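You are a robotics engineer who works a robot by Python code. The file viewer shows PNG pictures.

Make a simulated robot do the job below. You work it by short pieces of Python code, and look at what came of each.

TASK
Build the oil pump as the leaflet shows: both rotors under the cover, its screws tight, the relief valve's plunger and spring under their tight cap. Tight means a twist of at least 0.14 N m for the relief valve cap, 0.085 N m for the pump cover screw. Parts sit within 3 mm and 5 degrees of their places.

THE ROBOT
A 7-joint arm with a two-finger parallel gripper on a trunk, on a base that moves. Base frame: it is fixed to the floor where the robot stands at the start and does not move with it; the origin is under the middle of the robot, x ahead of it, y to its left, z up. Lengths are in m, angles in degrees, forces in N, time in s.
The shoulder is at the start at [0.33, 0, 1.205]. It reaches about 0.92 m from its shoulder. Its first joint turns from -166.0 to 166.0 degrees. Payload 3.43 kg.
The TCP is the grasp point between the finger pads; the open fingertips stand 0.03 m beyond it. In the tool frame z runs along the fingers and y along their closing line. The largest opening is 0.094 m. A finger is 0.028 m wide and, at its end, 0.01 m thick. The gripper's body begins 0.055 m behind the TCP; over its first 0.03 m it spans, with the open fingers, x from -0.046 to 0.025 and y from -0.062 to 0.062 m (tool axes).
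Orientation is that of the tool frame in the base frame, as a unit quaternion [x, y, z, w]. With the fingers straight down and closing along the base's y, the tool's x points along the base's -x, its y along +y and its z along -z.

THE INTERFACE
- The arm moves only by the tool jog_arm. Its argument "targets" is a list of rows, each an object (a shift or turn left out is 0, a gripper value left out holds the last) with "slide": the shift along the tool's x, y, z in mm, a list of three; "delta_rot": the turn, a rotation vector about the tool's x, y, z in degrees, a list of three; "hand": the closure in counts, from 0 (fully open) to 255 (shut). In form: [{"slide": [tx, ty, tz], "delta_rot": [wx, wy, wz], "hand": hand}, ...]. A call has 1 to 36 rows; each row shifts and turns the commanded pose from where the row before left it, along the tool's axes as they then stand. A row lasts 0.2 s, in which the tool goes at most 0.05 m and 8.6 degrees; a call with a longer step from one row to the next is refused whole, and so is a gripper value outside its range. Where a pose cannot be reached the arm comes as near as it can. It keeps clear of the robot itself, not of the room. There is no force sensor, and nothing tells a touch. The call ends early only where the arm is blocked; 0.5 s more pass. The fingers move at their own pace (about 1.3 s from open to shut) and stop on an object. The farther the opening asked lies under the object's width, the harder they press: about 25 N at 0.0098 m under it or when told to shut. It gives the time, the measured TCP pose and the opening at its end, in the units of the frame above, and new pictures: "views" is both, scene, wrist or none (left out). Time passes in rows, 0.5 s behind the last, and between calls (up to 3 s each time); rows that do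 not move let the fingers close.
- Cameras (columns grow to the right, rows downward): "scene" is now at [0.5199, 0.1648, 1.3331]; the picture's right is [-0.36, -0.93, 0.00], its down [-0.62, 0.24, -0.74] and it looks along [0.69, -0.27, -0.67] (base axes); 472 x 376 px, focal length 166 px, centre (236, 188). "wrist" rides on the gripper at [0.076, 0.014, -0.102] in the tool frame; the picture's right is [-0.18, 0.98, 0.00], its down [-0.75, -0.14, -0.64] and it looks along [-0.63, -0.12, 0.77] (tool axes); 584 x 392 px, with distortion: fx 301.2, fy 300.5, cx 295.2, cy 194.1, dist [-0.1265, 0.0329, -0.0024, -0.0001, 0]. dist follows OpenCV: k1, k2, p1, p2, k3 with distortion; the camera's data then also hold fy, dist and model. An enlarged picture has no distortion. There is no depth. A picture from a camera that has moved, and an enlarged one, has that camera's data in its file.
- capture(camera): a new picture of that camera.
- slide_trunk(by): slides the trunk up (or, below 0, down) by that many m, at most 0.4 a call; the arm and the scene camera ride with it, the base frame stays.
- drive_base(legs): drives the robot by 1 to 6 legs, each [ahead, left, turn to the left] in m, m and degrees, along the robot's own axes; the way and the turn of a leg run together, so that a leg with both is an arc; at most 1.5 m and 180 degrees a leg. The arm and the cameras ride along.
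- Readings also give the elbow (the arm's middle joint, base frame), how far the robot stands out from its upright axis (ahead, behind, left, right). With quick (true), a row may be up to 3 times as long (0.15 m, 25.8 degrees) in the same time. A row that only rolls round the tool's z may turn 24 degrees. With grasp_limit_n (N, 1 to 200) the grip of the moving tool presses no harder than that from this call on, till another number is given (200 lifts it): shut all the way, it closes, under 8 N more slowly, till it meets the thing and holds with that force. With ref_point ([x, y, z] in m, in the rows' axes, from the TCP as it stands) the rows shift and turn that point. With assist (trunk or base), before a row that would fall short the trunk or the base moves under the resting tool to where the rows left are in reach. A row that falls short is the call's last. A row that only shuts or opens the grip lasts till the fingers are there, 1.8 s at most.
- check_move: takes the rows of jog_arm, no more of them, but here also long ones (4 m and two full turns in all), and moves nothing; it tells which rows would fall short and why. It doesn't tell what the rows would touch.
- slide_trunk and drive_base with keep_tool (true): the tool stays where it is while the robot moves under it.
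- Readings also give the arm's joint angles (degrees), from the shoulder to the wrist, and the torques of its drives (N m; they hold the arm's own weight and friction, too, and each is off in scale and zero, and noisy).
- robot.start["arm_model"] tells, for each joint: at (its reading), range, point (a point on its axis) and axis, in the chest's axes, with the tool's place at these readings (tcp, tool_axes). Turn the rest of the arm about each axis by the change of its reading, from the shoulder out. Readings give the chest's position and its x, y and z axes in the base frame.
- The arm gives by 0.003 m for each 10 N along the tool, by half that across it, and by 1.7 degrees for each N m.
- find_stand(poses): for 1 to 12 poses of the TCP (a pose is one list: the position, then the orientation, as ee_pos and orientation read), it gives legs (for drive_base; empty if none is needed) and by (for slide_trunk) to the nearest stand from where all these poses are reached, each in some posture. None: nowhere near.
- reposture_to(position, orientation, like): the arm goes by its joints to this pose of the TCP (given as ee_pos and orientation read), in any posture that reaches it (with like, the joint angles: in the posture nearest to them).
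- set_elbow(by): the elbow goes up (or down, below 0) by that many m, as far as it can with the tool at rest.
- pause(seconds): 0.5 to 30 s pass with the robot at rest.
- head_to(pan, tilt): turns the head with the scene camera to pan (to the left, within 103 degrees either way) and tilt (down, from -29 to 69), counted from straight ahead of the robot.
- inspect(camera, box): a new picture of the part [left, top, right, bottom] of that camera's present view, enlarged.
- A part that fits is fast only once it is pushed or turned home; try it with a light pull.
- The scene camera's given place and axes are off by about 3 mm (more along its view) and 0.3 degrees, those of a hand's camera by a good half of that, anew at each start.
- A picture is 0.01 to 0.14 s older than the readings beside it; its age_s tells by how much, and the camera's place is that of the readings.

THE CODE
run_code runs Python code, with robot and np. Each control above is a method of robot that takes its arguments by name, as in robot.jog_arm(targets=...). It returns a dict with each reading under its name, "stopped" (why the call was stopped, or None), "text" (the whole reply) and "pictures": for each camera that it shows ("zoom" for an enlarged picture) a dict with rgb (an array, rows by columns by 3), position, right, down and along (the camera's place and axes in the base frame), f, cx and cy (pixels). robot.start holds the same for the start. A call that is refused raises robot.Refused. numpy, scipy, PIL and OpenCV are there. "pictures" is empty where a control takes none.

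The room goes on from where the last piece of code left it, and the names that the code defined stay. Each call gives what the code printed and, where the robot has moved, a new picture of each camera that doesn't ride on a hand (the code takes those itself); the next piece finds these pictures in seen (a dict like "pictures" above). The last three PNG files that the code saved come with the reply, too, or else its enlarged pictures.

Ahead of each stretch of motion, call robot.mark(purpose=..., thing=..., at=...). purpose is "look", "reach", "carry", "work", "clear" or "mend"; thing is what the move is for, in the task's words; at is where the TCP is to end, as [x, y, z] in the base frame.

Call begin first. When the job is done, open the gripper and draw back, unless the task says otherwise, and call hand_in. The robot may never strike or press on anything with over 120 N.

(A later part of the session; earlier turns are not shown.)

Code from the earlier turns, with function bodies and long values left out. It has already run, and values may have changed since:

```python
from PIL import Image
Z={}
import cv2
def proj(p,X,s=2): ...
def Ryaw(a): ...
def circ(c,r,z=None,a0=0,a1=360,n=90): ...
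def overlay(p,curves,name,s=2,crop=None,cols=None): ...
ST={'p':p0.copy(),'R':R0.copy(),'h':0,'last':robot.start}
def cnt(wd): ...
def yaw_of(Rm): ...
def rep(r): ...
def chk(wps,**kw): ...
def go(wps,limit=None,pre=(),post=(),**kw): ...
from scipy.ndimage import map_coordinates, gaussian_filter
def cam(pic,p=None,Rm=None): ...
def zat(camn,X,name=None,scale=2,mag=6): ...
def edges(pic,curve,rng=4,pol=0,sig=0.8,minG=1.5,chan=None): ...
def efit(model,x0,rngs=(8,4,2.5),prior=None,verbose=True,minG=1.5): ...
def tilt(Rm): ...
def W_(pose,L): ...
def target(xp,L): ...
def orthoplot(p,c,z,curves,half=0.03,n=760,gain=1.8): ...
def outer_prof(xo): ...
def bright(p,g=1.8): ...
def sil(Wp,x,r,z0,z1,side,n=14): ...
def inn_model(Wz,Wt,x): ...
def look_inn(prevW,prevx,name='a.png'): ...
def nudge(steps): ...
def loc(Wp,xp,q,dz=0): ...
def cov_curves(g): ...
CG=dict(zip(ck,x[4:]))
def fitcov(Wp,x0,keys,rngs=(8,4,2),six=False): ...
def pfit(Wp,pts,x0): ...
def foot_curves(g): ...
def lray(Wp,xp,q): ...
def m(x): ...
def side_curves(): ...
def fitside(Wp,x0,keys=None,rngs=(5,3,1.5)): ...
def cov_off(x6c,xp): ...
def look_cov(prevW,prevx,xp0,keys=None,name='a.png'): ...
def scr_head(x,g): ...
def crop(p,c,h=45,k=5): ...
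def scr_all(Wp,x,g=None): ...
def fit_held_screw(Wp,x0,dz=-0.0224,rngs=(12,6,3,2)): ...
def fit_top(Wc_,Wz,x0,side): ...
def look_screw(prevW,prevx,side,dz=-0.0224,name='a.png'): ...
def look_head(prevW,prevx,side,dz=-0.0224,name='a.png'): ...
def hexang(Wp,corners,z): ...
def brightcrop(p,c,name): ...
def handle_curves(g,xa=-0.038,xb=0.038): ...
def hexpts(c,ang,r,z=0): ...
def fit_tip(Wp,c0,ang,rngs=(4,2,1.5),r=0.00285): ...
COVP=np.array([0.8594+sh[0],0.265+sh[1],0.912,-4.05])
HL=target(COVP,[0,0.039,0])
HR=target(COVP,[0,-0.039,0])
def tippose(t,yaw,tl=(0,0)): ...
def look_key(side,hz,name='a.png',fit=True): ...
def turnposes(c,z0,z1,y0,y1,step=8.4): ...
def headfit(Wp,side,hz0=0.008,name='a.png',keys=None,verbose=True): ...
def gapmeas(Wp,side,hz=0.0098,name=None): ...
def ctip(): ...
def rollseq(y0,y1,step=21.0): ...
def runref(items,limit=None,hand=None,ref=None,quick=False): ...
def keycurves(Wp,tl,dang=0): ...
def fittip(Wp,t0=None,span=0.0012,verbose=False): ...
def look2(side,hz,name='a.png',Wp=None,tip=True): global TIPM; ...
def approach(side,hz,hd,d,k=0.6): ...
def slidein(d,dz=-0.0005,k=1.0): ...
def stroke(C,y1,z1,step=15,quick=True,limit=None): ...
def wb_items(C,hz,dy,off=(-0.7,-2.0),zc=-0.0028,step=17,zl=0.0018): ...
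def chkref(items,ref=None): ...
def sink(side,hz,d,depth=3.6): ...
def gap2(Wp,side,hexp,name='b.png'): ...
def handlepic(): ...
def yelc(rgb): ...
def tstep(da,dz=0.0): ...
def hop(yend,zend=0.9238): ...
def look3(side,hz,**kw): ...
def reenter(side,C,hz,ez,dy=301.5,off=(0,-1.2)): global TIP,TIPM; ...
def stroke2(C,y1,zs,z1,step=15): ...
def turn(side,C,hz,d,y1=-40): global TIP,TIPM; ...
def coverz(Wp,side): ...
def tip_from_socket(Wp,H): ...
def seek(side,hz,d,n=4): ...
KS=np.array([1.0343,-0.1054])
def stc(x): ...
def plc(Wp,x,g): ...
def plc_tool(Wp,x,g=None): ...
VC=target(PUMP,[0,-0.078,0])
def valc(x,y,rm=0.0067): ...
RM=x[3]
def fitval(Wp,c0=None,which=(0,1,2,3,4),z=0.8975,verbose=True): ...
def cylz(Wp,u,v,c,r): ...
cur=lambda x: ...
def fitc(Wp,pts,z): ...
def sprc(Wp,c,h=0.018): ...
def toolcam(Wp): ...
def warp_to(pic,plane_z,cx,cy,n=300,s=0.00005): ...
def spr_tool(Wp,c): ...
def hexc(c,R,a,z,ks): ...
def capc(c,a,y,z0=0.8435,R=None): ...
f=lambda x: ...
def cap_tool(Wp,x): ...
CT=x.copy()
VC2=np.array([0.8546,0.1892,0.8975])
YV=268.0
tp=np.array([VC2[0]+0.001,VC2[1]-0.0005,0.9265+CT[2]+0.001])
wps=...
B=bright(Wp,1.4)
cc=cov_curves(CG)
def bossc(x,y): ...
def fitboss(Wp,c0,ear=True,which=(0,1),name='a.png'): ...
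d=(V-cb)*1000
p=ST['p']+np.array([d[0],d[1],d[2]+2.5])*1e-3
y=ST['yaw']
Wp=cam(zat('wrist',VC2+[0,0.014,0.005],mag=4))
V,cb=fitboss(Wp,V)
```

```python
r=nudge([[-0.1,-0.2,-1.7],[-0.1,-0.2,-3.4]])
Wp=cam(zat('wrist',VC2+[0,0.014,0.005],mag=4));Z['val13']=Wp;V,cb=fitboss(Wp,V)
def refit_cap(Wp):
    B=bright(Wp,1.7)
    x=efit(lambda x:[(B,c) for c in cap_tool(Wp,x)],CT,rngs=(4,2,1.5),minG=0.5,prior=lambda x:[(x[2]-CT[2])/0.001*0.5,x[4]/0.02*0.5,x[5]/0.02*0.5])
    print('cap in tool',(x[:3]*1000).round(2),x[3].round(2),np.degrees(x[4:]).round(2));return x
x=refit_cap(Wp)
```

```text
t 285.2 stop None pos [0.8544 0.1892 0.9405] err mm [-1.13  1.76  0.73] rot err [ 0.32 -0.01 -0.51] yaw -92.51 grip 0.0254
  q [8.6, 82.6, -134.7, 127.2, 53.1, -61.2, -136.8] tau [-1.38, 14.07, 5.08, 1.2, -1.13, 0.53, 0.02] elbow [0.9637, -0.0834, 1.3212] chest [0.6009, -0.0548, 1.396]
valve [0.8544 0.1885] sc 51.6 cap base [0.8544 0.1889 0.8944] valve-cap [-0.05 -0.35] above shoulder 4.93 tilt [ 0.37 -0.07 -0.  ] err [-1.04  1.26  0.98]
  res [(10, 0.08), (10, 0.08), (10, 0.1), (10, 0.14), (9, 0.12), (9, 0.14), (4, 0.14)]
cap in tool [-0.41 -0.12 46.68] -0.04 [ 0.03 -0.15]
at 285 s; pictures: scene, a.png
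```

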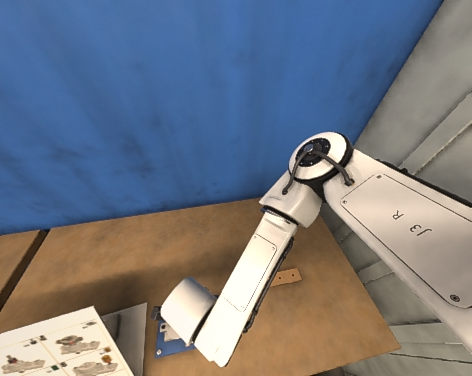

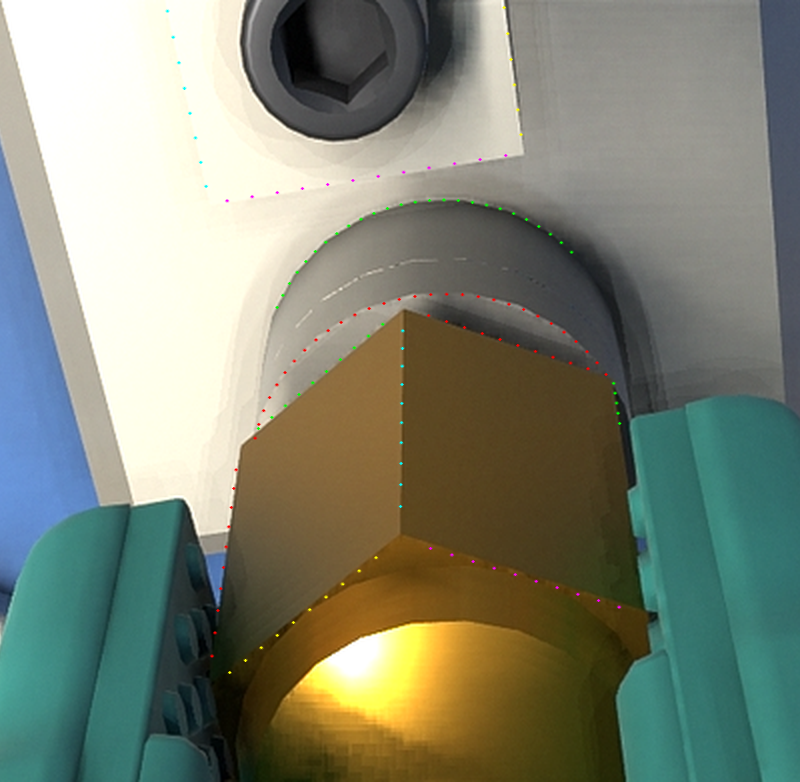

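```python
CT=x.copy()
Z0=np.zeros(3)
it=[(None,y_) for y_ in rollseq(ST['yaw'],-46,18)]
c=chkref(it,ref=Z0);print(len(it),c)
if 'short' not in c:
    robot.mark(purpose='work',thing='relief valve cap: turn clockwise',at=[float(a) for a in ST['pm']-[0,0,0.0013]])
    r=runref(it,ref=Z0)
    Wp=cam(zat('wrist',VC2+[0,0,0.005],mag=4));Z['val14']=Wp;V,cb=fitboss(Wp,V,ear=False);x=refit_cap(Wp)
```

```text
20 every row is in reach
t 289.7 stop None pos [0.8553 0.1891 0.9396] err mm [-0.23  1.66 -0.17] rot err [ 0.23 -0.35 -0.52] yaw -46.52 grip 0.0254
  q [33.4, 37.6, -113.7, 125.1, 35.0, -104.4, 141.9] tau [-0.27, 9.75, 4.83, 6.3, -1.2, -0.28, -0.03] elbow [0.7998, -0.1485, 1.0891] chest [0.6017, -0.053, 1.393]
valve [0.8553 0.1888] sc 22.5 cap base [0.8555 0.1889 0.8928] valve-cap [-0.2  -0.11] above shoulder 3.28 tilt [ 0.36 -0.33 -0.  ] err [-0.46  1.53 -0.32]
  res [(9, 0.06), (10, 0.05), (9, 0.15), (8, 0.05), (10, 0.01), (9, 0.06), (5, 0.26)]
cap in tool [-0.37 -0.33 46.74] 0.0 [0.43 0.21]
at 290 s; pictures: scene, a.png
```

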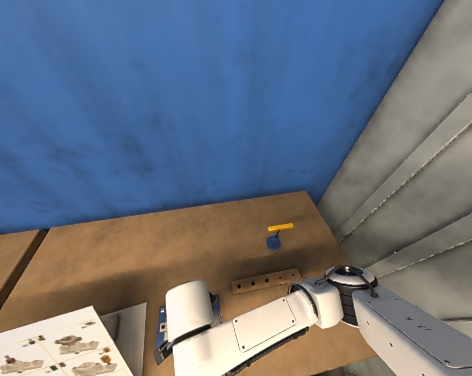

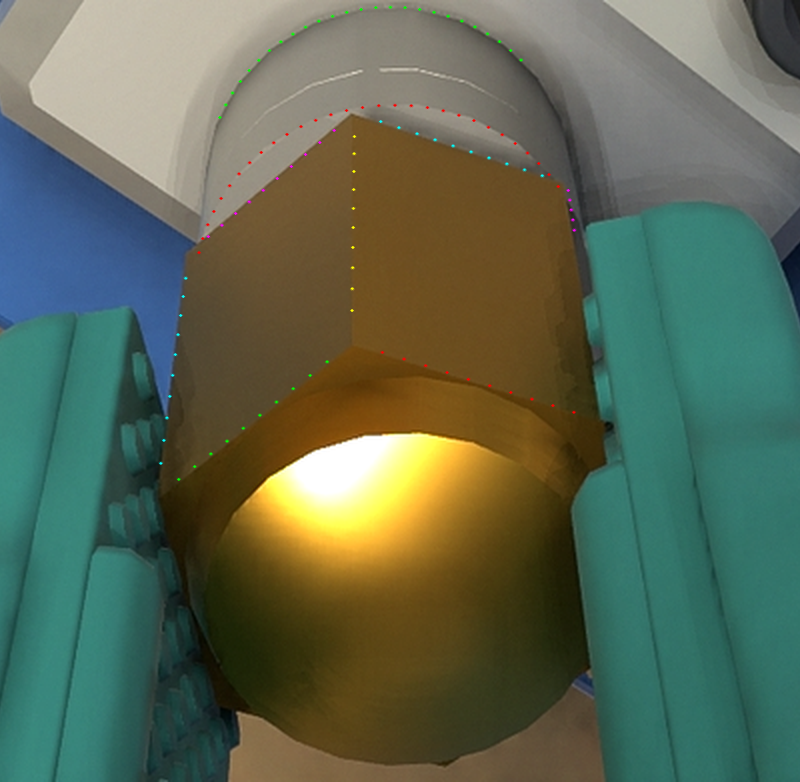

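```python
def capgap(Wp,g0,name='a.png',ear=False):
    """cap concentric with the boss: fit boss xy, cap height and angle"""
    V_,_=fitboss(Wp,VC2,ear=ear,name=None);y=yaw_of(Wp['Rc']);B=bright(Wp,1.7);best=None
    cur=lambda x:[capc([V_[0]-x[2]*np.sin(np.radians(y)),V_[1]+x[2]*np.cos(np.radians(y))],x[1],y,0.8895+x[0])[k] for k in (0,1,4,5,6)]
    for dg in (-0.001,0,0.001):
        x=efit(lambda x:[(B,c) for c in cur(x)],[g0+dg,y%60,0],rngs=(5,2),minG=0.4,verbose=False,prior=lambda x:[x[2]/0.0005*0.3]);sc=0
        for c in cur(x):
            e,n,ok=edges(B,c,2,minG=0.4);sc+=np.sum(np.where(ok,np.minimum(np.abs(((proj(B,c,1)-e)*n).sum(1)),1.0),1.0))
        if best is None or sc<best[0]: best=(sc,x)
    x=best[1];print('>> gap mm',round(x[0]*1000,2),'cap angle - yaw',round((x[1]-y+30)%60-30,2),'side',round(x[2]*1000,2),'sc',round(best[0],1),'base in tool',(Wp['Rc'].T@(np.array([V_[0],V_[1],0.8895+x[0]])-Wp['pc'])*1000).round(2))
    if name: overlay(B,cur(x)+bossc(V_,y),name,s=2,crop=(200,0,1000,782))
    return V_,x
_=capgap(Z['val13'],0.0045,None,ear=True);V,xg=capgap(Z['val14'],0.0032,None)
def regrip(dy,dz_end):
    y0=ST['yaw'];p0=ST['p'].copy()
    ys=rollseq(y0,y0+dy,23)
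    rows=[{'hand':cnt(0.031)},{'slide':[0,0,-5.5]},{'slide':[0,0,-5.5],'hand':cnt(0.038)}]
    prev=y0
    for y_ in ys: rows.append({'delta_rot':[0,0,float(prev-y_)]});prev=y_
    rows+=[{'slide':[0,0,float((11+dz_end)/2)]},{'slide':[0,0,float((11+dz_end)/2)]}]
    r=robot.jog_arm(targets=rows)
    if r['stopped']: print(r['text'])
    ST['p']=p0-[0,0,dz_end*1e-3];ST['yaw']=y0+dy;ST['R']=Ryaw(y0+dy);rep(r);return r
robot.mark(purpose='work',thing='relief valve cap: take a new grip for the next stroke',at=[float(a) for a in ST['pm']])
r=regrip(300,-0.8)
Wp=cam(zat('wrist',VC2+[0,0.008,0.005],mag=4));Z['val15']=Wp;V,xg=capgap(Wp,0.0032,ear=True)
```

```text
valve [0.8544 0.1886] sc 50.6 cap base [0.8544 0.1886 0.8941] valve-cap [-0.02 -0.04] above shoulder 4.58 tilt [ 0.37 -0.07 -0.  ] err [-1.04  1.26  0.98]
>> gap mm 4.71 cap angle - yaw 0.0 side 0.01 sc 17.0 base in tool [-0.44 -0.13 46.55]
valve [0.8553 0.1888] sc 22.7 cap base [0.8555 0.1889 0.8928] valve-cap [-0.2  -0.11] above shoulder 3.28 tilt [ 0.36 -0.33 -0.  ] err [-0.46  1.53 -0.32]
>> gap mm 3.48 cap angle - yaw 0.03 side 0.02 sc 18.6 base in tool [-0.35 -0.33 46.47]
t 294.5 stop None pos [0.8538 0.187  0.9394] err mm [-1.73 -0.44 -1.17] rot err [ 0.32 -0.05 -0.35] yaw -106.35 grip 0.0378
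  q [7.6, 84.2, -135.7, 127.7, 53.1, -59.7, -121.3] tau [-0.3, 16.42, 6.64, 3.42, -1.29, 0.34, 0.13] elbow [0.9668, -0.0791, 1.3259] chest [0.6017, -0.0532, 1.3926]
valve [0.8545 0.189 ] sc 56.0 cap base [0.8544 0.1879 0.8928] valve-cap [0.09 1.07] above shoulder 3.25 tilt [ 0.32 -0.1  -0.  ] err [-0.98  0.59 -1.15]
>> gap mm 3.35 cap angle - yaw -0.37 side 0.08 sc 20.0 base in tool [ 0.64 -0.33 46.58]
at 295 s; pictures: scene, a.png
```

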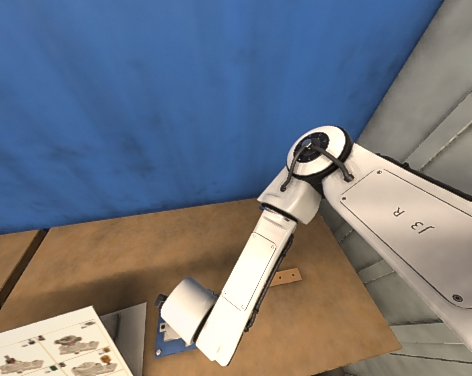

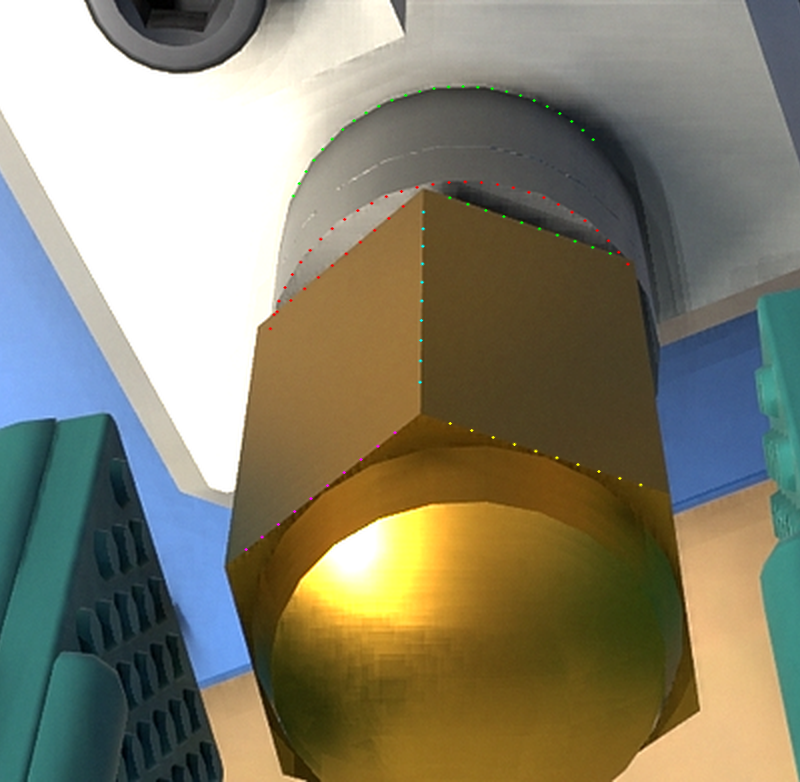

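```python
def capstroke(y1,off=(0,0),dz=0.0,step=18):
    y0=ST['yaw'];rows=[]
    sh=np.array([off[0],off[1],0.0])
    rows.append({'slide':[float(sh[0]),float(sh[1]),0.0],'hand':cnt(0.030)});rows.append({'hand':255})
    prev=y0;ys=rollseq(y0,y1,step)
    rows.append({'slide':[0,0,float(dz)],'delta_rot':[0,0,float(prev-ys[0])]});prev=ys[0]
    for y_ in ys[1:]: rows.append({'delta_rot':[0,0,float(prev-y_)]});prev=y_
    r=robot.jog_arm(targets=rows)
    if r['stopped']: print(r['text'])
    ST['p']=ST['p']+ST['R']@np.array([sh[0],sh[1],dz])*1e-3;ST['yaw']=y1;ST['R']=Ryaw(y1);rep(r);return r
robot.mark(purpose='work',thing='relief valve cap: turn clockwise',at=[float(a) for a in ST['pm']-[0,0,0.0013]])
r=capstroke(-46,off=(0.5,-0.25),dz=1.2)
Wp=cam(zat('wrist',VC2+[0,0,0.005],mag=4));Z['val16']=Wp;V,xg=capgap(Wp,0.0022)
```

```text
t 299.7 stop None pos [0.8533 0.1903 0.9374] err mm [-2.13  2.31 -1.97] rot err [ 0.17 -0.2  -0.16] yaw -46.16 grip 0.0257
  q [33.7, 36.5, -113.4, 124.6, 34.3, -105.1, 140.4] tau [-0.15, 8.22, 4.87, 6.88, -1.38, 0.62, 0.21] elbow [0.7918, -0.1442, 1.0877] chest [0.6012, -0.0544, 1.3934]
valve [0.8544 0.1892] sc 30.7 cap base [0.8546 0.1891 0.8913] valve-cap [-0.24  0.09] above shoulder 1.82 tilt [ 0.14 -0.2   0.  ] err [-1.18  1.36 -1.38]
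>> gap mm 2.32 cap angle - yaw 0.08 side 0.03 sc 19.2 base in tool [-0.17 -0.23 46.18]
at 300 s; pictures: scene, a.png
```

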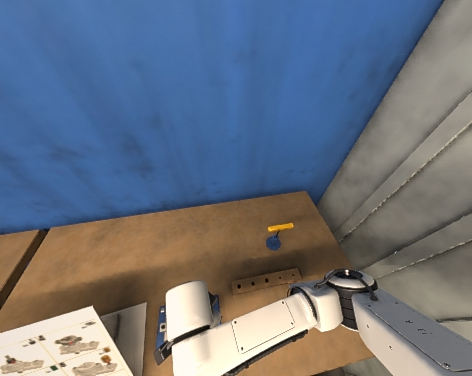

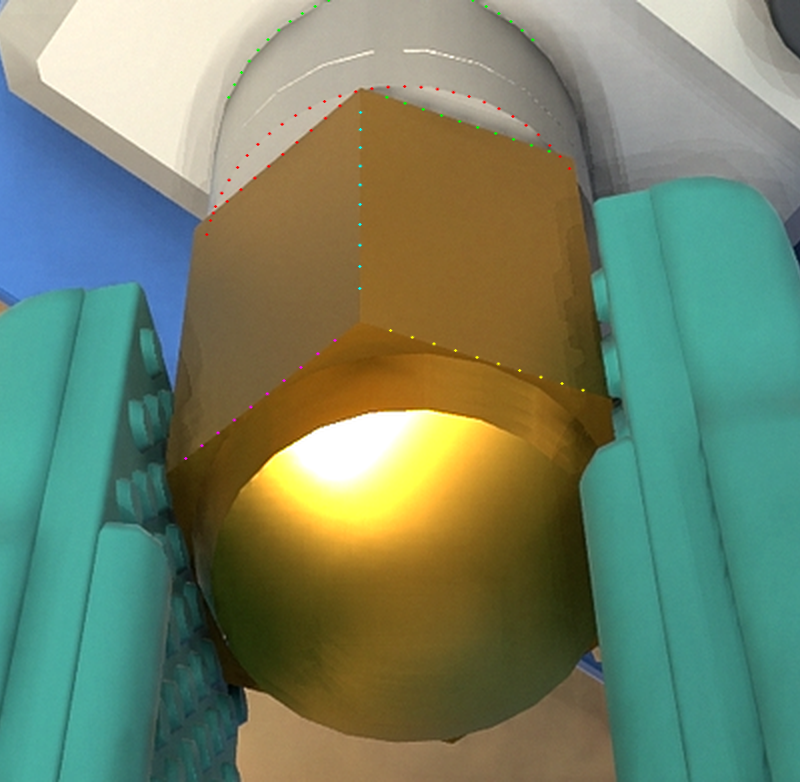

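```python
robot.mark(purpose='work',thing='relief valve cap: take a new grip for the next stroke',at=[float(a) for a in ST['pm']])
r=regrip(300,0.0)
Wp=cam(zat('wrist',VC2+[0,0.008,0.005],mag=4));Z['val17']=Wp;V,xg=capgap(Wp,0.0021,ear=True,name='b.png')
bt=Wp['Rc'].T@(np.array([V[0],V[1],0.8895+xg[0]])-Wp['pc'])*1000;da=(xg[1]-yaw_of(Wp['Rc'])+30)%60-30
if abs(da)<2 and np.hypot(bt[0],bt[1])<2.5 and 43.5<bt[2]<49:
    robot.mark(purpose='work',thing='relief valve cap: turn clockwise',at=[float(a) for a in ST['pm']-[0,0,0.0013]])
    r=capstroke(-46,off=(bt[0]*0.7,bt[1]*0.7),dz=1.2)
    Wp=cam(zat('wrist',VC2+[0,0,0.0],mag=4));Z['val18']=Wp;V,xg=capgap(Wp,0.001)
```

```text
t 305.0 stop None pos [0.8531 0.19   0.937 ] err mm [-2.33  2.01 -2.37] rot err [ 0.39 -0.14 -0.1 ] yaw -106.1 grip 0.0377
  q [8.1, 83.2, -135.3, 127.3, 52.8, -60.5, -122.2] tau [-0.9, 15.95, 6.42, 3.34, -1.24, 0.36, 0.13] elbow [0.965, -0.0835, 1.322] chest [0.6012, -0.0544, 1.3929]
valve [0.8544 0.189 ] sc 55.6 cap base [0.8541 0.1888 0.8907] valve-cap [0.3 0.2] above shoulder 1.15 tilt [ 0.41 -0.17 -0.  ] err [-1.29  0.83 -2.04]
>> gap mm 2.09 cap angle - yaw -0.13 side 0.05 sc 19.3 base in tool [-0.12  0.12 45.74]
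t 310.2 stop None pos [0.8544 0.1888 0.9347] err mm [-1.08  0.91 -3.47] rot err [ 0.12 -0.3  -0.67] yaw -46.67 grip 0.0258
  q [34.8, 34.0, -112.9, 124.1, 32.3, -106.4, 138.6] tau [-0.84, 7.53, 4.02, 8.11, -0.99, 0.24, 0.12] elbow [0.7789, -0.1376, 1.0788] chest [0.6013, -0.0544, 1.3934]
valve [0.8545 0.1891] sc 26.8 cap base [0.855  0.1887 0.8889] valve-cap [-0.5  0.4] above shoulder -0.56 tilt [ 0.15 -0.26  0.  ] err [-0.86  1.07 -2.55]
>> gap mm 0.86 cap angle - yaw 0.2 side 0.02 sc 14.1 base in tool [ 0.22 -0.2  45.27]
at 310 s; pictures: scene, b.png, a.png
```

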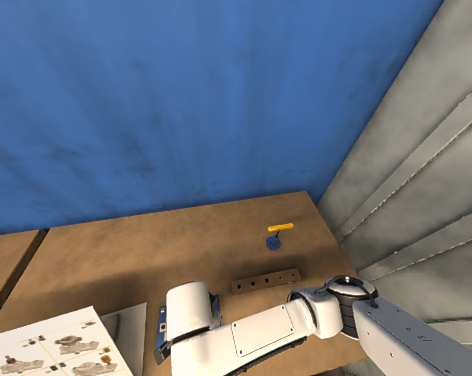

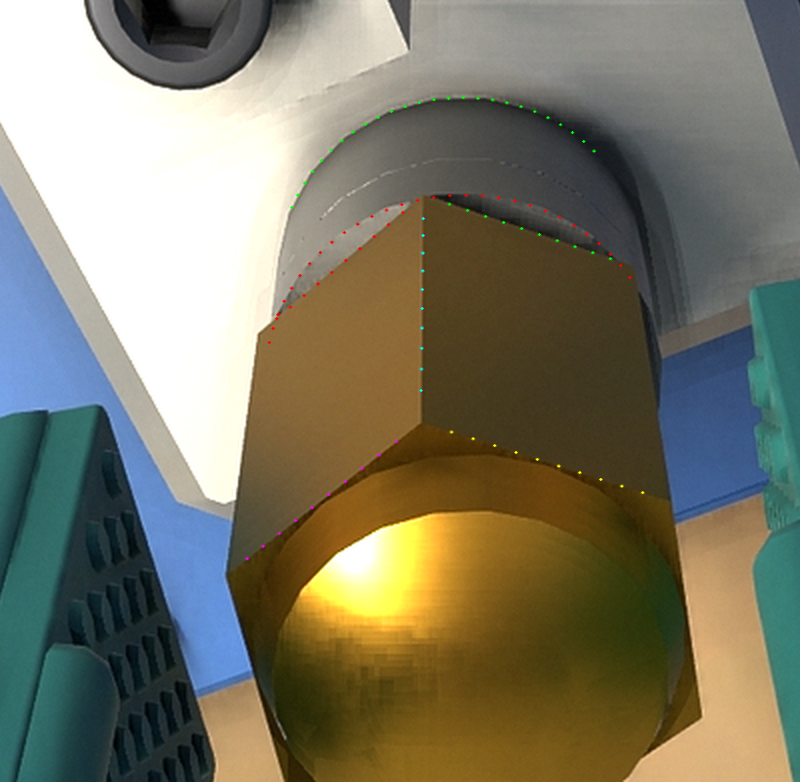

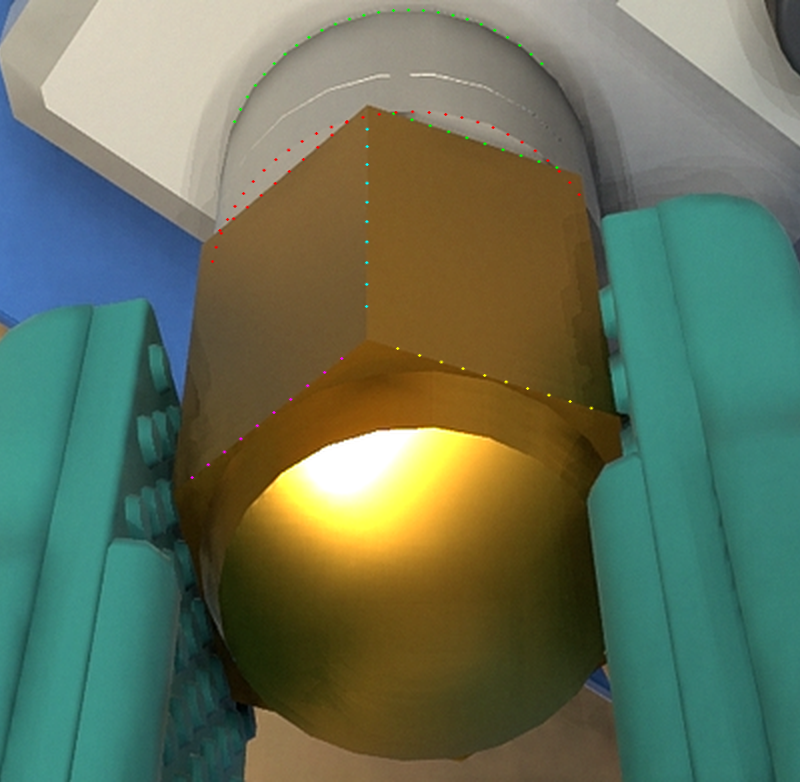

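```python
def regrip(dy,dz_end,lift=11.0):
    y0=ST['yaw'];p0=ST['p'].copy()
    ys=rollseq(y0,y0+dy,23)
    rows=[{'hand':cnt(0.031)},{'slide':[0,0,-lift/2]},{'slide':[0,0,-lift/2],'hand':cnt(0.038)}]
    prev=y0
    for y_ in ys: rows.append({'delta_rot':[0,0,float(prev-y_)]});prev=y_
    rows+=[{'slide':[0,0,float((lift+dz_end)/2)]},{'slide':[0,0,float((lift+dz_end)/2)]}]
    r=robot.jog_arm(targets=rows)
    if r['stopped']: print(r['text'])
    ST['p']=p0-[0,0,dz_end*1e-3];ST['yaw']=y0+dy;ST['R']=Ryaw(y0+dy);rep(r);return r
robot.mark(purpose='work',thing='relief valve cap: take a new grip for the last stroke',at=[float(a) for a in ST['pm']])
r=regrip(300,-0.3,lift=14.0)
Wp=cam(zat('wrist',VC2+[0,0.008,0.005],mag=4));Z['val19']=Wp;V,xg=capgap(Wp,0.0009,ear=True,name='b.png')
bt=Wp['Rc'].T@(np.array([V[0],V[1],0.8895+xg[0]])-Wp['pc'])*1000;da=(xg[1]-yaw_of(Wp['Rc'])+30)%60-30
if abs(da)<2 and np.hypot(bt[0],bt[1])<2.5 and 43.5<bt[2]<49:
    robot.mark(purpose='work',thing='relief valve cap: tighten',at=[float(a) for a in ST['pm']-[0,0,0.0008]])
    r=capstroke(100,off=(bt[0]*0.7,bt[1]*0.7),dz=0.8)
    Wp=cam(zat('wrist',VC2+[0,0,0.0],mag=4));Z['val20']=Wp;V,xg=capgap(Wp,0.0002)
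```

```text
t 315.0 stop None pos [0.8539 0.1883 0.9357] err mm [-1.58  0.41 -2.77] rot err [ 0.23 -0.11 -0.42] yaw -106.42 grip 0.0377
  q [7.5, 83.2, -136.1, 126.8, 52.3, -59.8, -121.4] tau [-1.09, 16.38, 6.7, 3.42, -1.24, 0.23, 0.06] elbow [0.965, -0.0816, 1.3251] chest [0.5989, -0.0529, 1.3956]
valve [0.8536 0.1892] sc 59.3 cap base [0.8528 0.1887 0.8892] valve-cap [0.83 0.49] above shoulder -0.3 tilt [ 0.29 -0.21 -0.  ] err [-2.63  0.92 -2.59]
>> gap mm 0.77 cap angle - yaw -0.17 side -0.05 sc 18.3 base in tool [ 0.3   0.54 45.62]
t 318.7 stop None pos [0.8536 0.1893 0.9366] err mm [-2.31  1.32 -1.07] rot err [ 0.35 -0.29 -0.18] yaw 99.82 grip 0.0257
  q [28.7, 48.2, -117.5, 125.5, 41.3, -95.9, 4.5] tau [1.87, 12.8, 6.5, 5.08, -1.56, -0.69, 0.25] elbow [0.847, -0.153, 1.1352] chest [0.6003, -0.0537, 1.3938]
valve [0.8544 0.1894] sc 31.7 cap base [0.8544 0.1901 0.89  ] valve-cap [ 0.01 -0.75] above shoulder 0.49 tilt [ 0.33 -0.27 -0.  ] err [-1.78  1.44 -1.01]
>> gap mm 0.22 cap angle - yaw 0.16 side 0.02 sc 15.9 base in tool [ 0.34  0.   46.94]
at 319 s; pictures: scene, b.png, a.png
```

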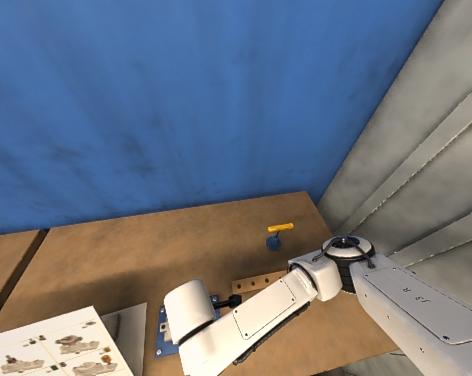

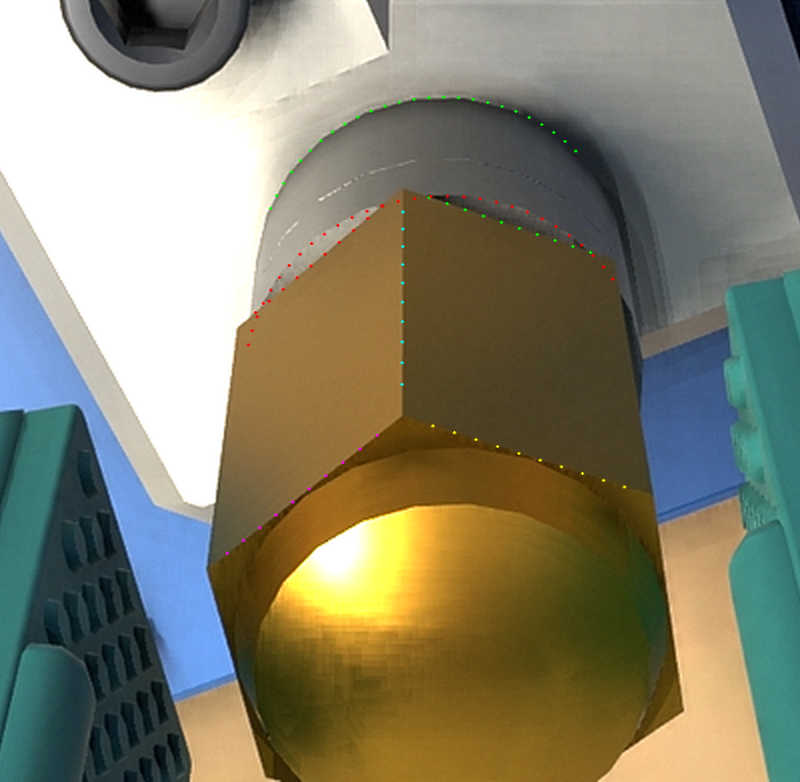

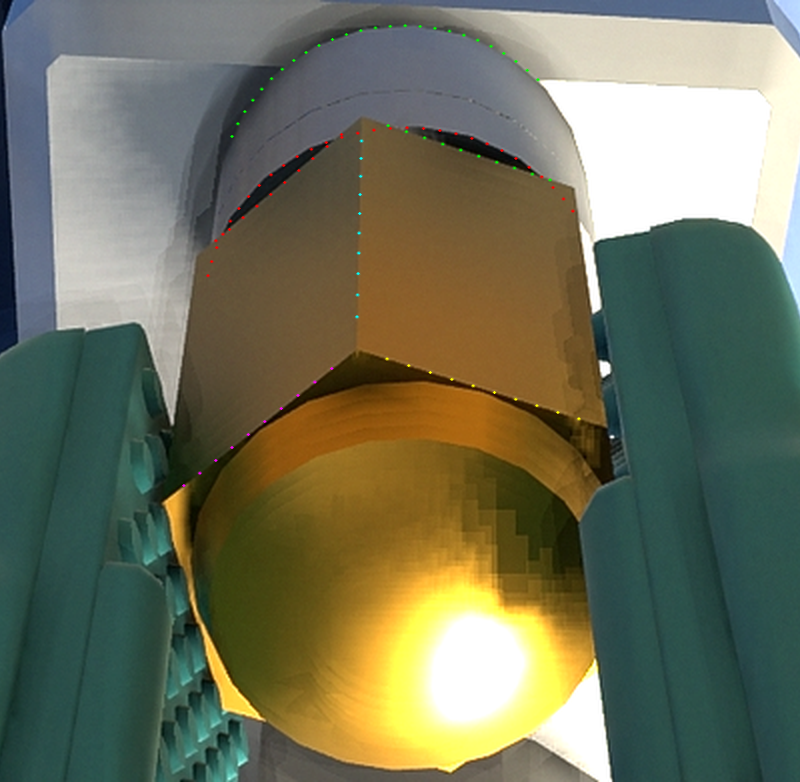

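```python
def cstep(da):
    n=int(np.ceil(da/6));y=ST['yaw']
    r=runref([(None,y-da*(k+1)/n) for k in range(n)],ref=Z0)
    Wp=cam(zat('wrist',VC2+[0,0,0.0],mag=4));V,xg=capgap(Wp,0.0001)
    yy=yaw_of(Wp['Rc']);lag=(yy-ST['yaw']+180)%360-180;tw=(xg[1]-yy+30)%60-30
    print('   ## yaw',ST['yaw'],'tau7',r['joint torques'][6],'lag',round(lag,2),'twist',round(tw,2),'grip',r['grip_width'])
    return r['joint torques'][6],lag,tw,r['grip_width']
for i in range(5):
    t7,lag,tw,g=cstep(10)
    if t7>0.36 or tw>1.0 or g>0.0262 or lag>0.4: break
```

```text
t 319.4 stop None pos [0.8537 0.1891 0.9365] err mm [-2.21  1.12 -1.17] rot err [ 0.57 -0.24 -0.16] yaw 89.84 grip 0.0257
  q [30.3, 45.3, -116.7, 125.4, 39.6, -97.8, 11.9] tau [1.38, 11.61, 6.07, 4.34, -1.38, -0.68, 0.34] elbow [0.8346, -0.1549, 1.1195] chest [0.6003, -0.0538, 1.3938]
valve [0.8539 0.1894] sc 31.7 cap base [0.8539 0.1903 0.8899] valve-cap [-0.07 -0.86] above shoulder 0.43 tilt [ 0.63 -0.21 -0.  ] err [-2.27  1.39 -1.07]
>> gap mm 0.22 cap angle - yaw 0.38 side 0.02 sc 16.6 base in tool [ 0.45 -0.05 46.88]
   ## yaw 90.0 tau7 0.34 lag -0.18 twist 0.38 grip 0.0257
t 320.1 stop None pos [0.8544 0.1876 0.9365] err mm [-1.51 -0.38 -1.17] rot err [0.57 0.03 0.34] yaw 80.34 grip 0.0271
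  q [31.6, 42.5, -115.7, 125.1, 38.2, -100.1, 19.0] tau [0.11, 10.33, 6.66, 4.89, -1.98, 0.33, 0.5] elbow [0.8229, -0.1538, 1.1097] chest [0.6002, -0.0541, 1.3938]
valve [0.8544 0.1895] sc 30.6 cap base [0.8544 0.1894 0.8896] valve-cap [0.03 0.16] above shoulder 0.08 tilt [0.53 0.03 0.  ] err [-1.66  0.58 -1.42]
>> gap mm 0.89 cap angle - yaw 0.32 side 0.1 sc 36.3 base in tool [-0.58 -0.12 45.87]
   ## yaw 80.0 tau7 0.5 lag 0.27 twist 0.32 grip 0.0271
at 320 s; pictures: scene, a.png
```

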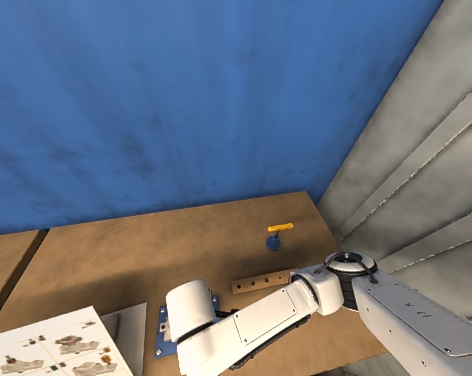

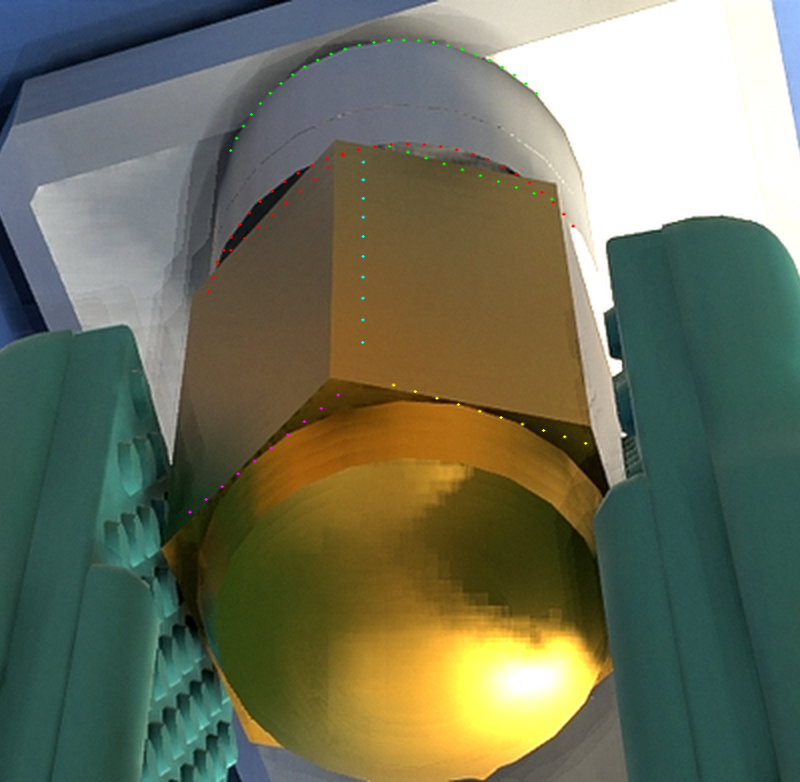

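```python
p=ST['p'].copy()
robot.mark(purpose='clear',thing='relief valve cap',at=[float(p[0]),float(p[1]-0.015),1.04])
r=go([(p[0],p[1],p[2]+0.035,80),(p[0]+0.005,p[1]-0.015,1.04,80)],v=0.12,pre=[{'hand':cnt(0.044)}],hand=cnt(0.07),hspan=(0.4,1))
Wp=cam(zat('wrist',VC2+[0,0,0.005],mag=6));Z['fin_cap']=Wp
V_,_=fitboss(Wp,VC2,ear=False,name=None);y=yaw_of(Wp['Rc']);B=bright(Wp,1.7)
cur=lambda x:[capc(V_,x[1],y,0.8895+x[0])[k] for k in (0,1,2,3,4,5,6)]
x=efit(lambda x:[(B,c) for c in cur(x)],[0.0001,27.0],rngs=(6,3,2),minG=0.4);print('gap mm',x[0]*1000,'angle',x[1])
overlay(Wp,cur(x)+bossc(V_,y),'a.png',s=2)
W2=cam(zat('wrist',[0.858,0.25,0.91],'b.png',mag=2.5));Z['fin_all']=W2
z1=zat('scene',[0.95,0.08,0.88],'c.png',scale=2,mag=2)
```

```text
t 322.3 stop None pos [0.8603 0.1747 1.0359] err mm [-0.61  1.72 -4.1 ] rot err [ 0.56 -0.13 -0.14] yaw 79.86 grip 0.0701
  q [25.9, 62.6, -109.2, 138.4, 57.8, -98.2, 34.5] tau [-0.13, 13.21, 7.31, 4.7, -1.18, 0.27, -0.02] elbow [0.9057, -0.1676, 1.2081] chest [0.6003, -0.0531, 1.3924]
valve [0.8544 0.1893] sc 30.4 cap base [0.8598 0.176  0.9893] valve-cap [-5.39 13.34] above shoulder 99.79 tilt [ 0.51 -0.03  0.  ] err [-1.31  2.2  -4.03]
  res [(8, 0.12), (10, 0.12), (10, 0.36), (10, 0.5), (10, 0.05), (10, 0.27), (10, 0.13)]
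gap mm 0.05494977779253538 angle 27.57859668143199
at 322 s; pictures: scene, a.png, b.png, c.png
```

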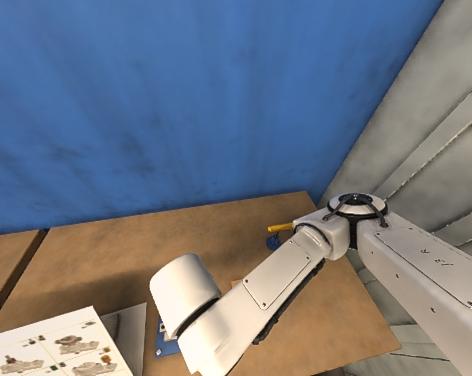

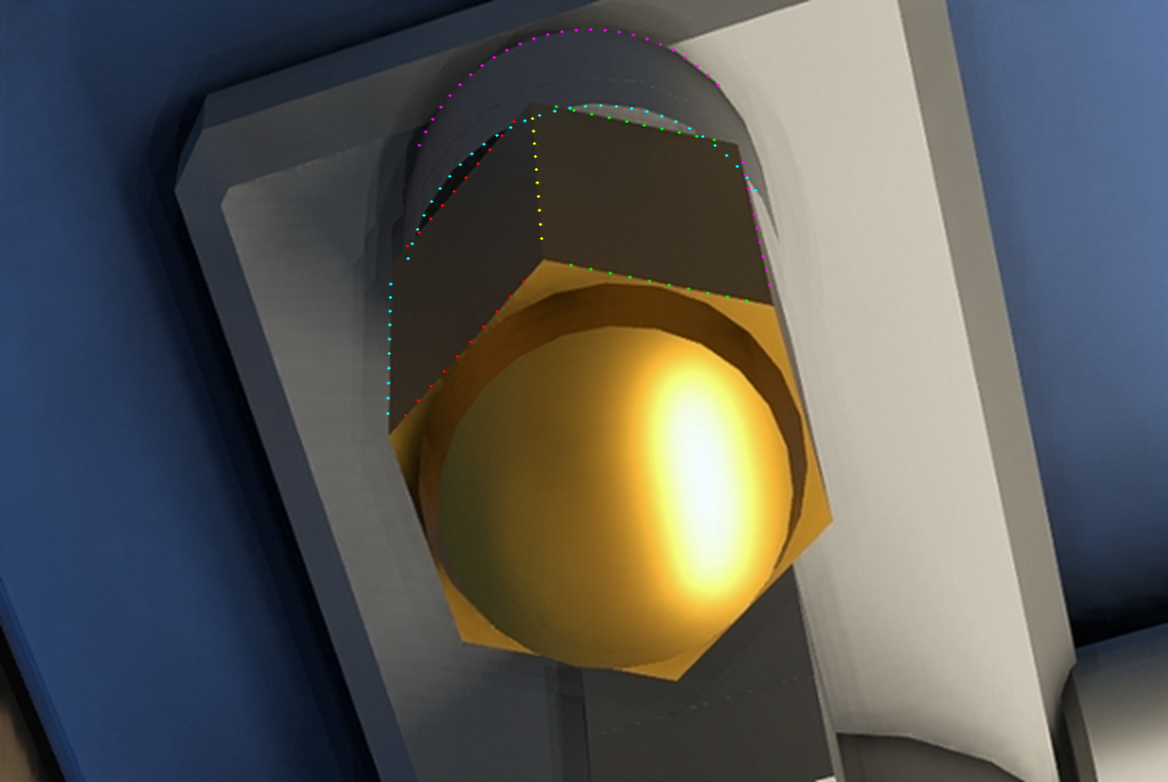

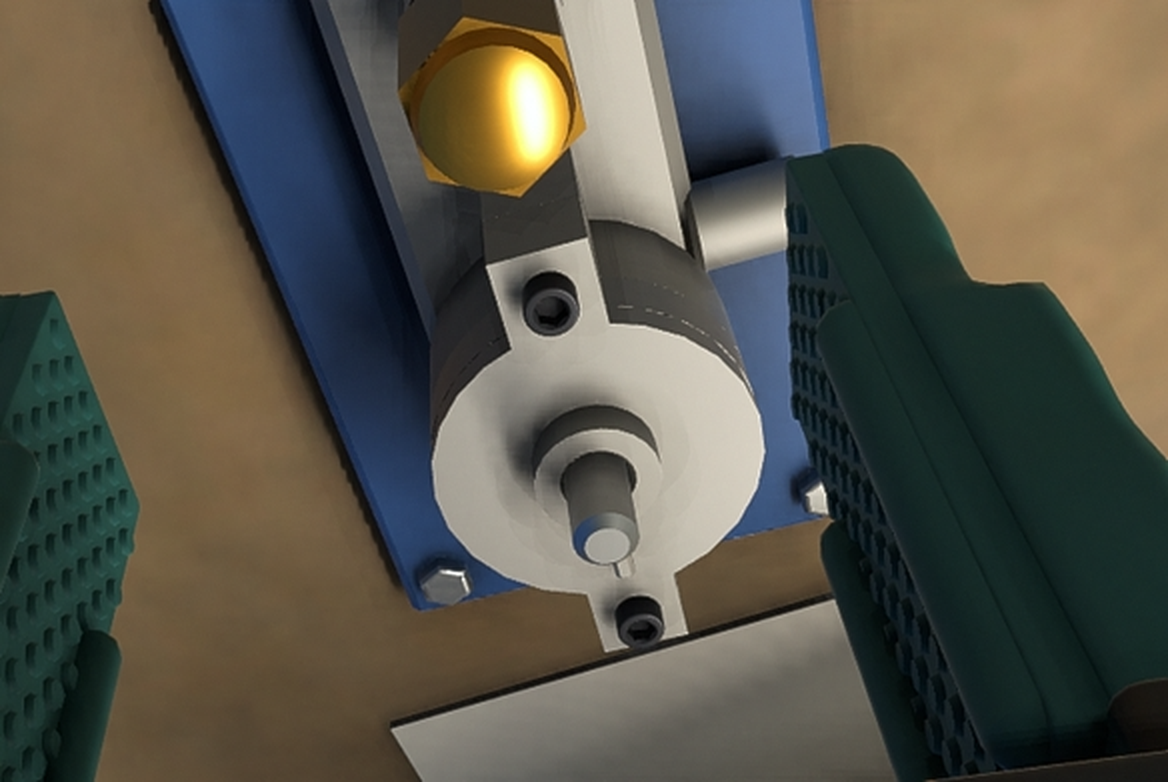

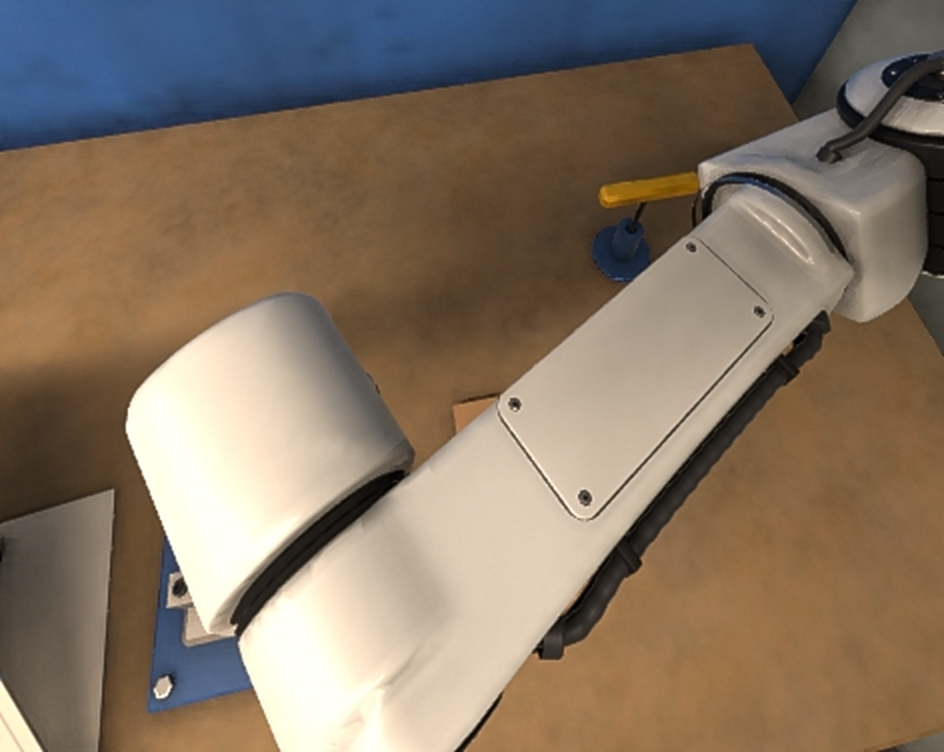

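```python
ims=[]
for side,H_,ang in (('R',HR,-40.7),('L',HL,35.8)):
    Wp=cam(zat('wrist',[H_[0],H_[1],0.916],mag=6));B=bright(Wp,2.2)
    cc=cov_curves(CG);keys=(['eLn','eLe','eLf'] if side=='L' else ['eRn','eRe','eRf']);y=yaw_of(Wp['Rc'])
    x=efit(lambda x:[(Wp,W_([x[0],x[1],COVP[2],COVP[3]],cc[k])) for k in keys],COVP[:2],rngs=(10,4,2),minG=0.6)
    P=[x[0],x[1],COVP[2],COVP[3]];H=target(P,[0,0.039 if side=='L' else -0.039,0]);print(side,'cover shift mm',((x-COVP[:2])*1000).round(2))
    im=np.array(Image.fromarray(B['rgb']).resize((584*5,392*5),Image.BICUBIC))
    for cu,col in [(circ(H+[0,0,0.006],0.0033,n=30),(0,255,255)),(circ(H,0.005,a0=y+100,a1=y+260,n=14),(0,255,0)),(hexc(H,0.003,ang+1.5,H[2]+0.0057,range(6)),(255,0,0))]:
        for u,v in proj(B,cu,5): cv2.circle(im,(int(u),int(v)),3,col,-1)
    u,v=proj(B,H+[0,0,0.004],5)[0].astype(int);ims.append(im[v-280:v+280,u-280:u+280])
Image.fromarray(np.hstack(ims)).save('a.png')
z1=zat('scene',[*KS,0.95],'b.png',scale=1.5,mag=5)
```

```text
res [(12, 0.15), (12, 0.01), (12, 0.1)]
R cover shift mm [-0.11 -0.04]
  res [(12, 0.1), (11, 0.08), (12, 0.0)]
L cover shift mm [-0.3  -0.43]
at 322 s; pictures: a.png, b.png
```

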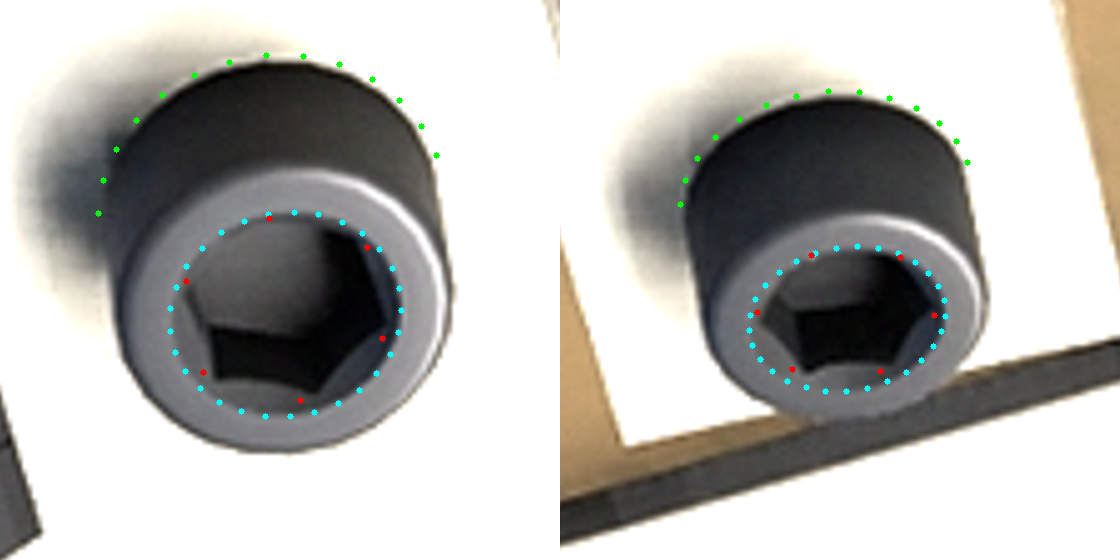

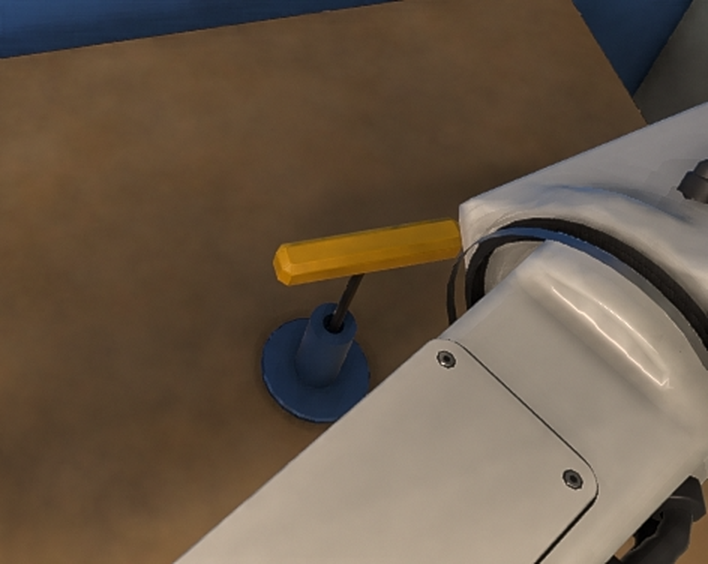

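```python
def topview(Wp,c,z,half=0.0055,n=440,g=2.4):
    s=np.linspace(half,-half,n);X=np.stack(np.meshgrid(c[0]+s,c[1]+s,indexing='ij'),-1).reshape(-1,2);X=np.c_[X,np.full(len(X),z)]
    uv=proj(Wp,X,1)-0.5
    return np.stack([map_coordinates(Wp['rgb'][...,k].astype(float),[uv[:,1],uv[:,0]],order=3,mode='nearest').reshape(n,n) for k in range(3)],-1).clip(0,255/g).__mul__(g).astype('u1').copy()
def spokes(im,a,col,r0=0.0034,r1=0.0050,half=0.0055):
    n=im.shape[0]
    for k in range(6):
        t=np.radians(a+60*k);P=[(int(n/2-r*np.sin(t)/half*n/2),int(n/2-r*np.cos(t)/half*n/2)) for r in (r0,r1)];cv2.line(im,P[0],P[1],col,1,cv2.LINE_AA)
out=[]
for key,hh_ in (('scrR_m40',0.00936),('scrR_20',0.0062)):
    W_p=Z[key];H,h_=gap2(W_p,'R',hh_,name='c.png');yk=yaw_of(W_p['Rc'])
    im=topview(W_p,H,0.912+h_-0.0003);spokes(im,yk,(255,0,0));spokes(im,yk+10,(0,255,0));out.append(im)
for side,H_,ang in (('R',HR,-40.7),('L',HL,35.8)):
    Wp=cam(zat('wrist',[H_[0],H_[1],0.916],mag=6));keys=(['eLn','eLe','eLf'] if side=='L' else ['eRn','eRe','eRf'])
    x=efit(lambda x:[(Wp,W_([x[0],x[1],COVP[2],COVP[3]],cc[k])) for k in keys],COVP[:2],rngs=(10,4,2),minG=0.6,verbose=False)
    H=target([x[0],x[1],COVP[2],COVP[3]],[0,0.039 if side=='L' else -0.039,0])
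    im=topview(Wp,H,0.9177);spokes(im,ang,(255,0,0));spokes(im,ang+10,(0,255,0));out.append(im)
Image.fromarray(np.vstack([np.hstack(out[:2]),np.hstack(out[2:])])).save('a.png')
import os
for f_ in ('c.png','b.png'):
    if os.path.exists(f_): os.remove(f_)
```

```text
err [-17.88  68.21  34.99] tilt [-0.02 -0.02 -0.  ] yaw -39.86 tipL [-17.55  -0.69 158.6 ] s 0 head [0.8571 0.228 ] sc 18.0 tip [0.8561 0.2294 0.9164] head-tip [ 1.   -1.42  4.96] cmdtip-head [  7.52 -37.81 -39.96]
  res [(24, 0.09), (13, 0.0), (13, 0.11)]
hole [0.8571 0.2279 0.912 ] head top above cover mm 9.35 side off 0.01
err [-24.67  48.11  31.97] tilt [ 0.01 -0.52 -0.  ] yaw 19.81 tipL [-17.55  -0.69 158.6 ] s 0 head [0.857  0.2267] sc 16.6 tip [0.8544 0.2264 0.9135] head-tip [2.55 0.31 4.67] cmdtip-head [  7.65 -36.57 -36.8 ]
  res [(24, 0.01), (24, 0.0)]
hole [0.857  0.2267 0.912 ] head top above cover mm 6.2 side off 0.07
at 322 s; pictures: a.png
```

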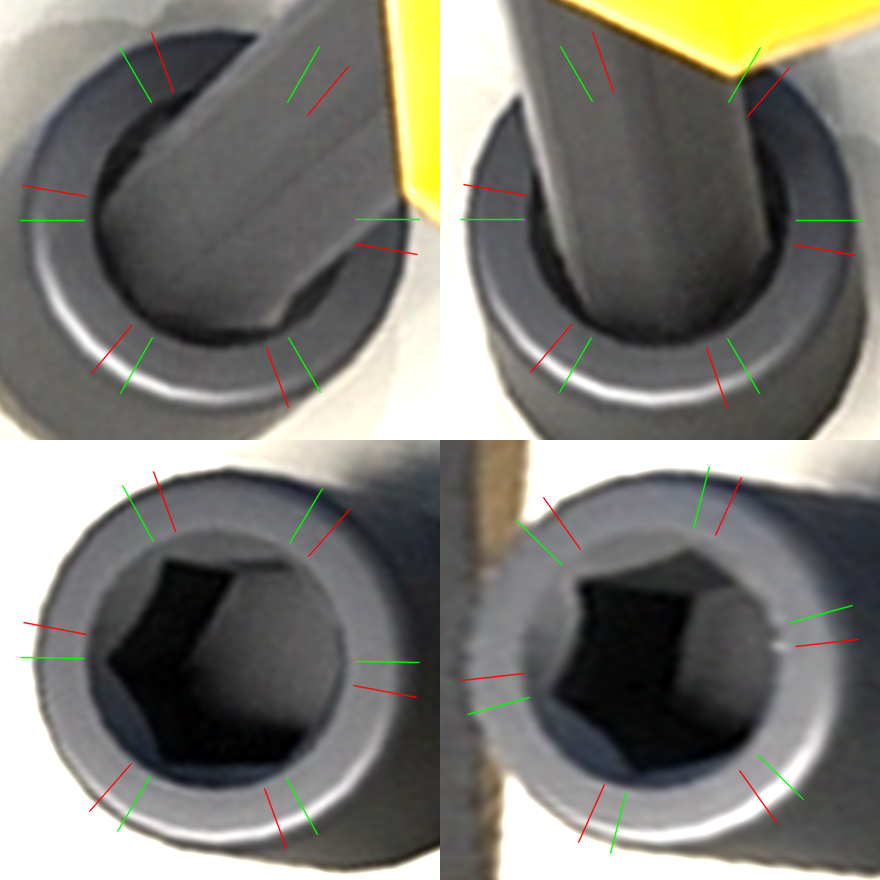

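Request:
hand_in()

```text
Handed in.
```

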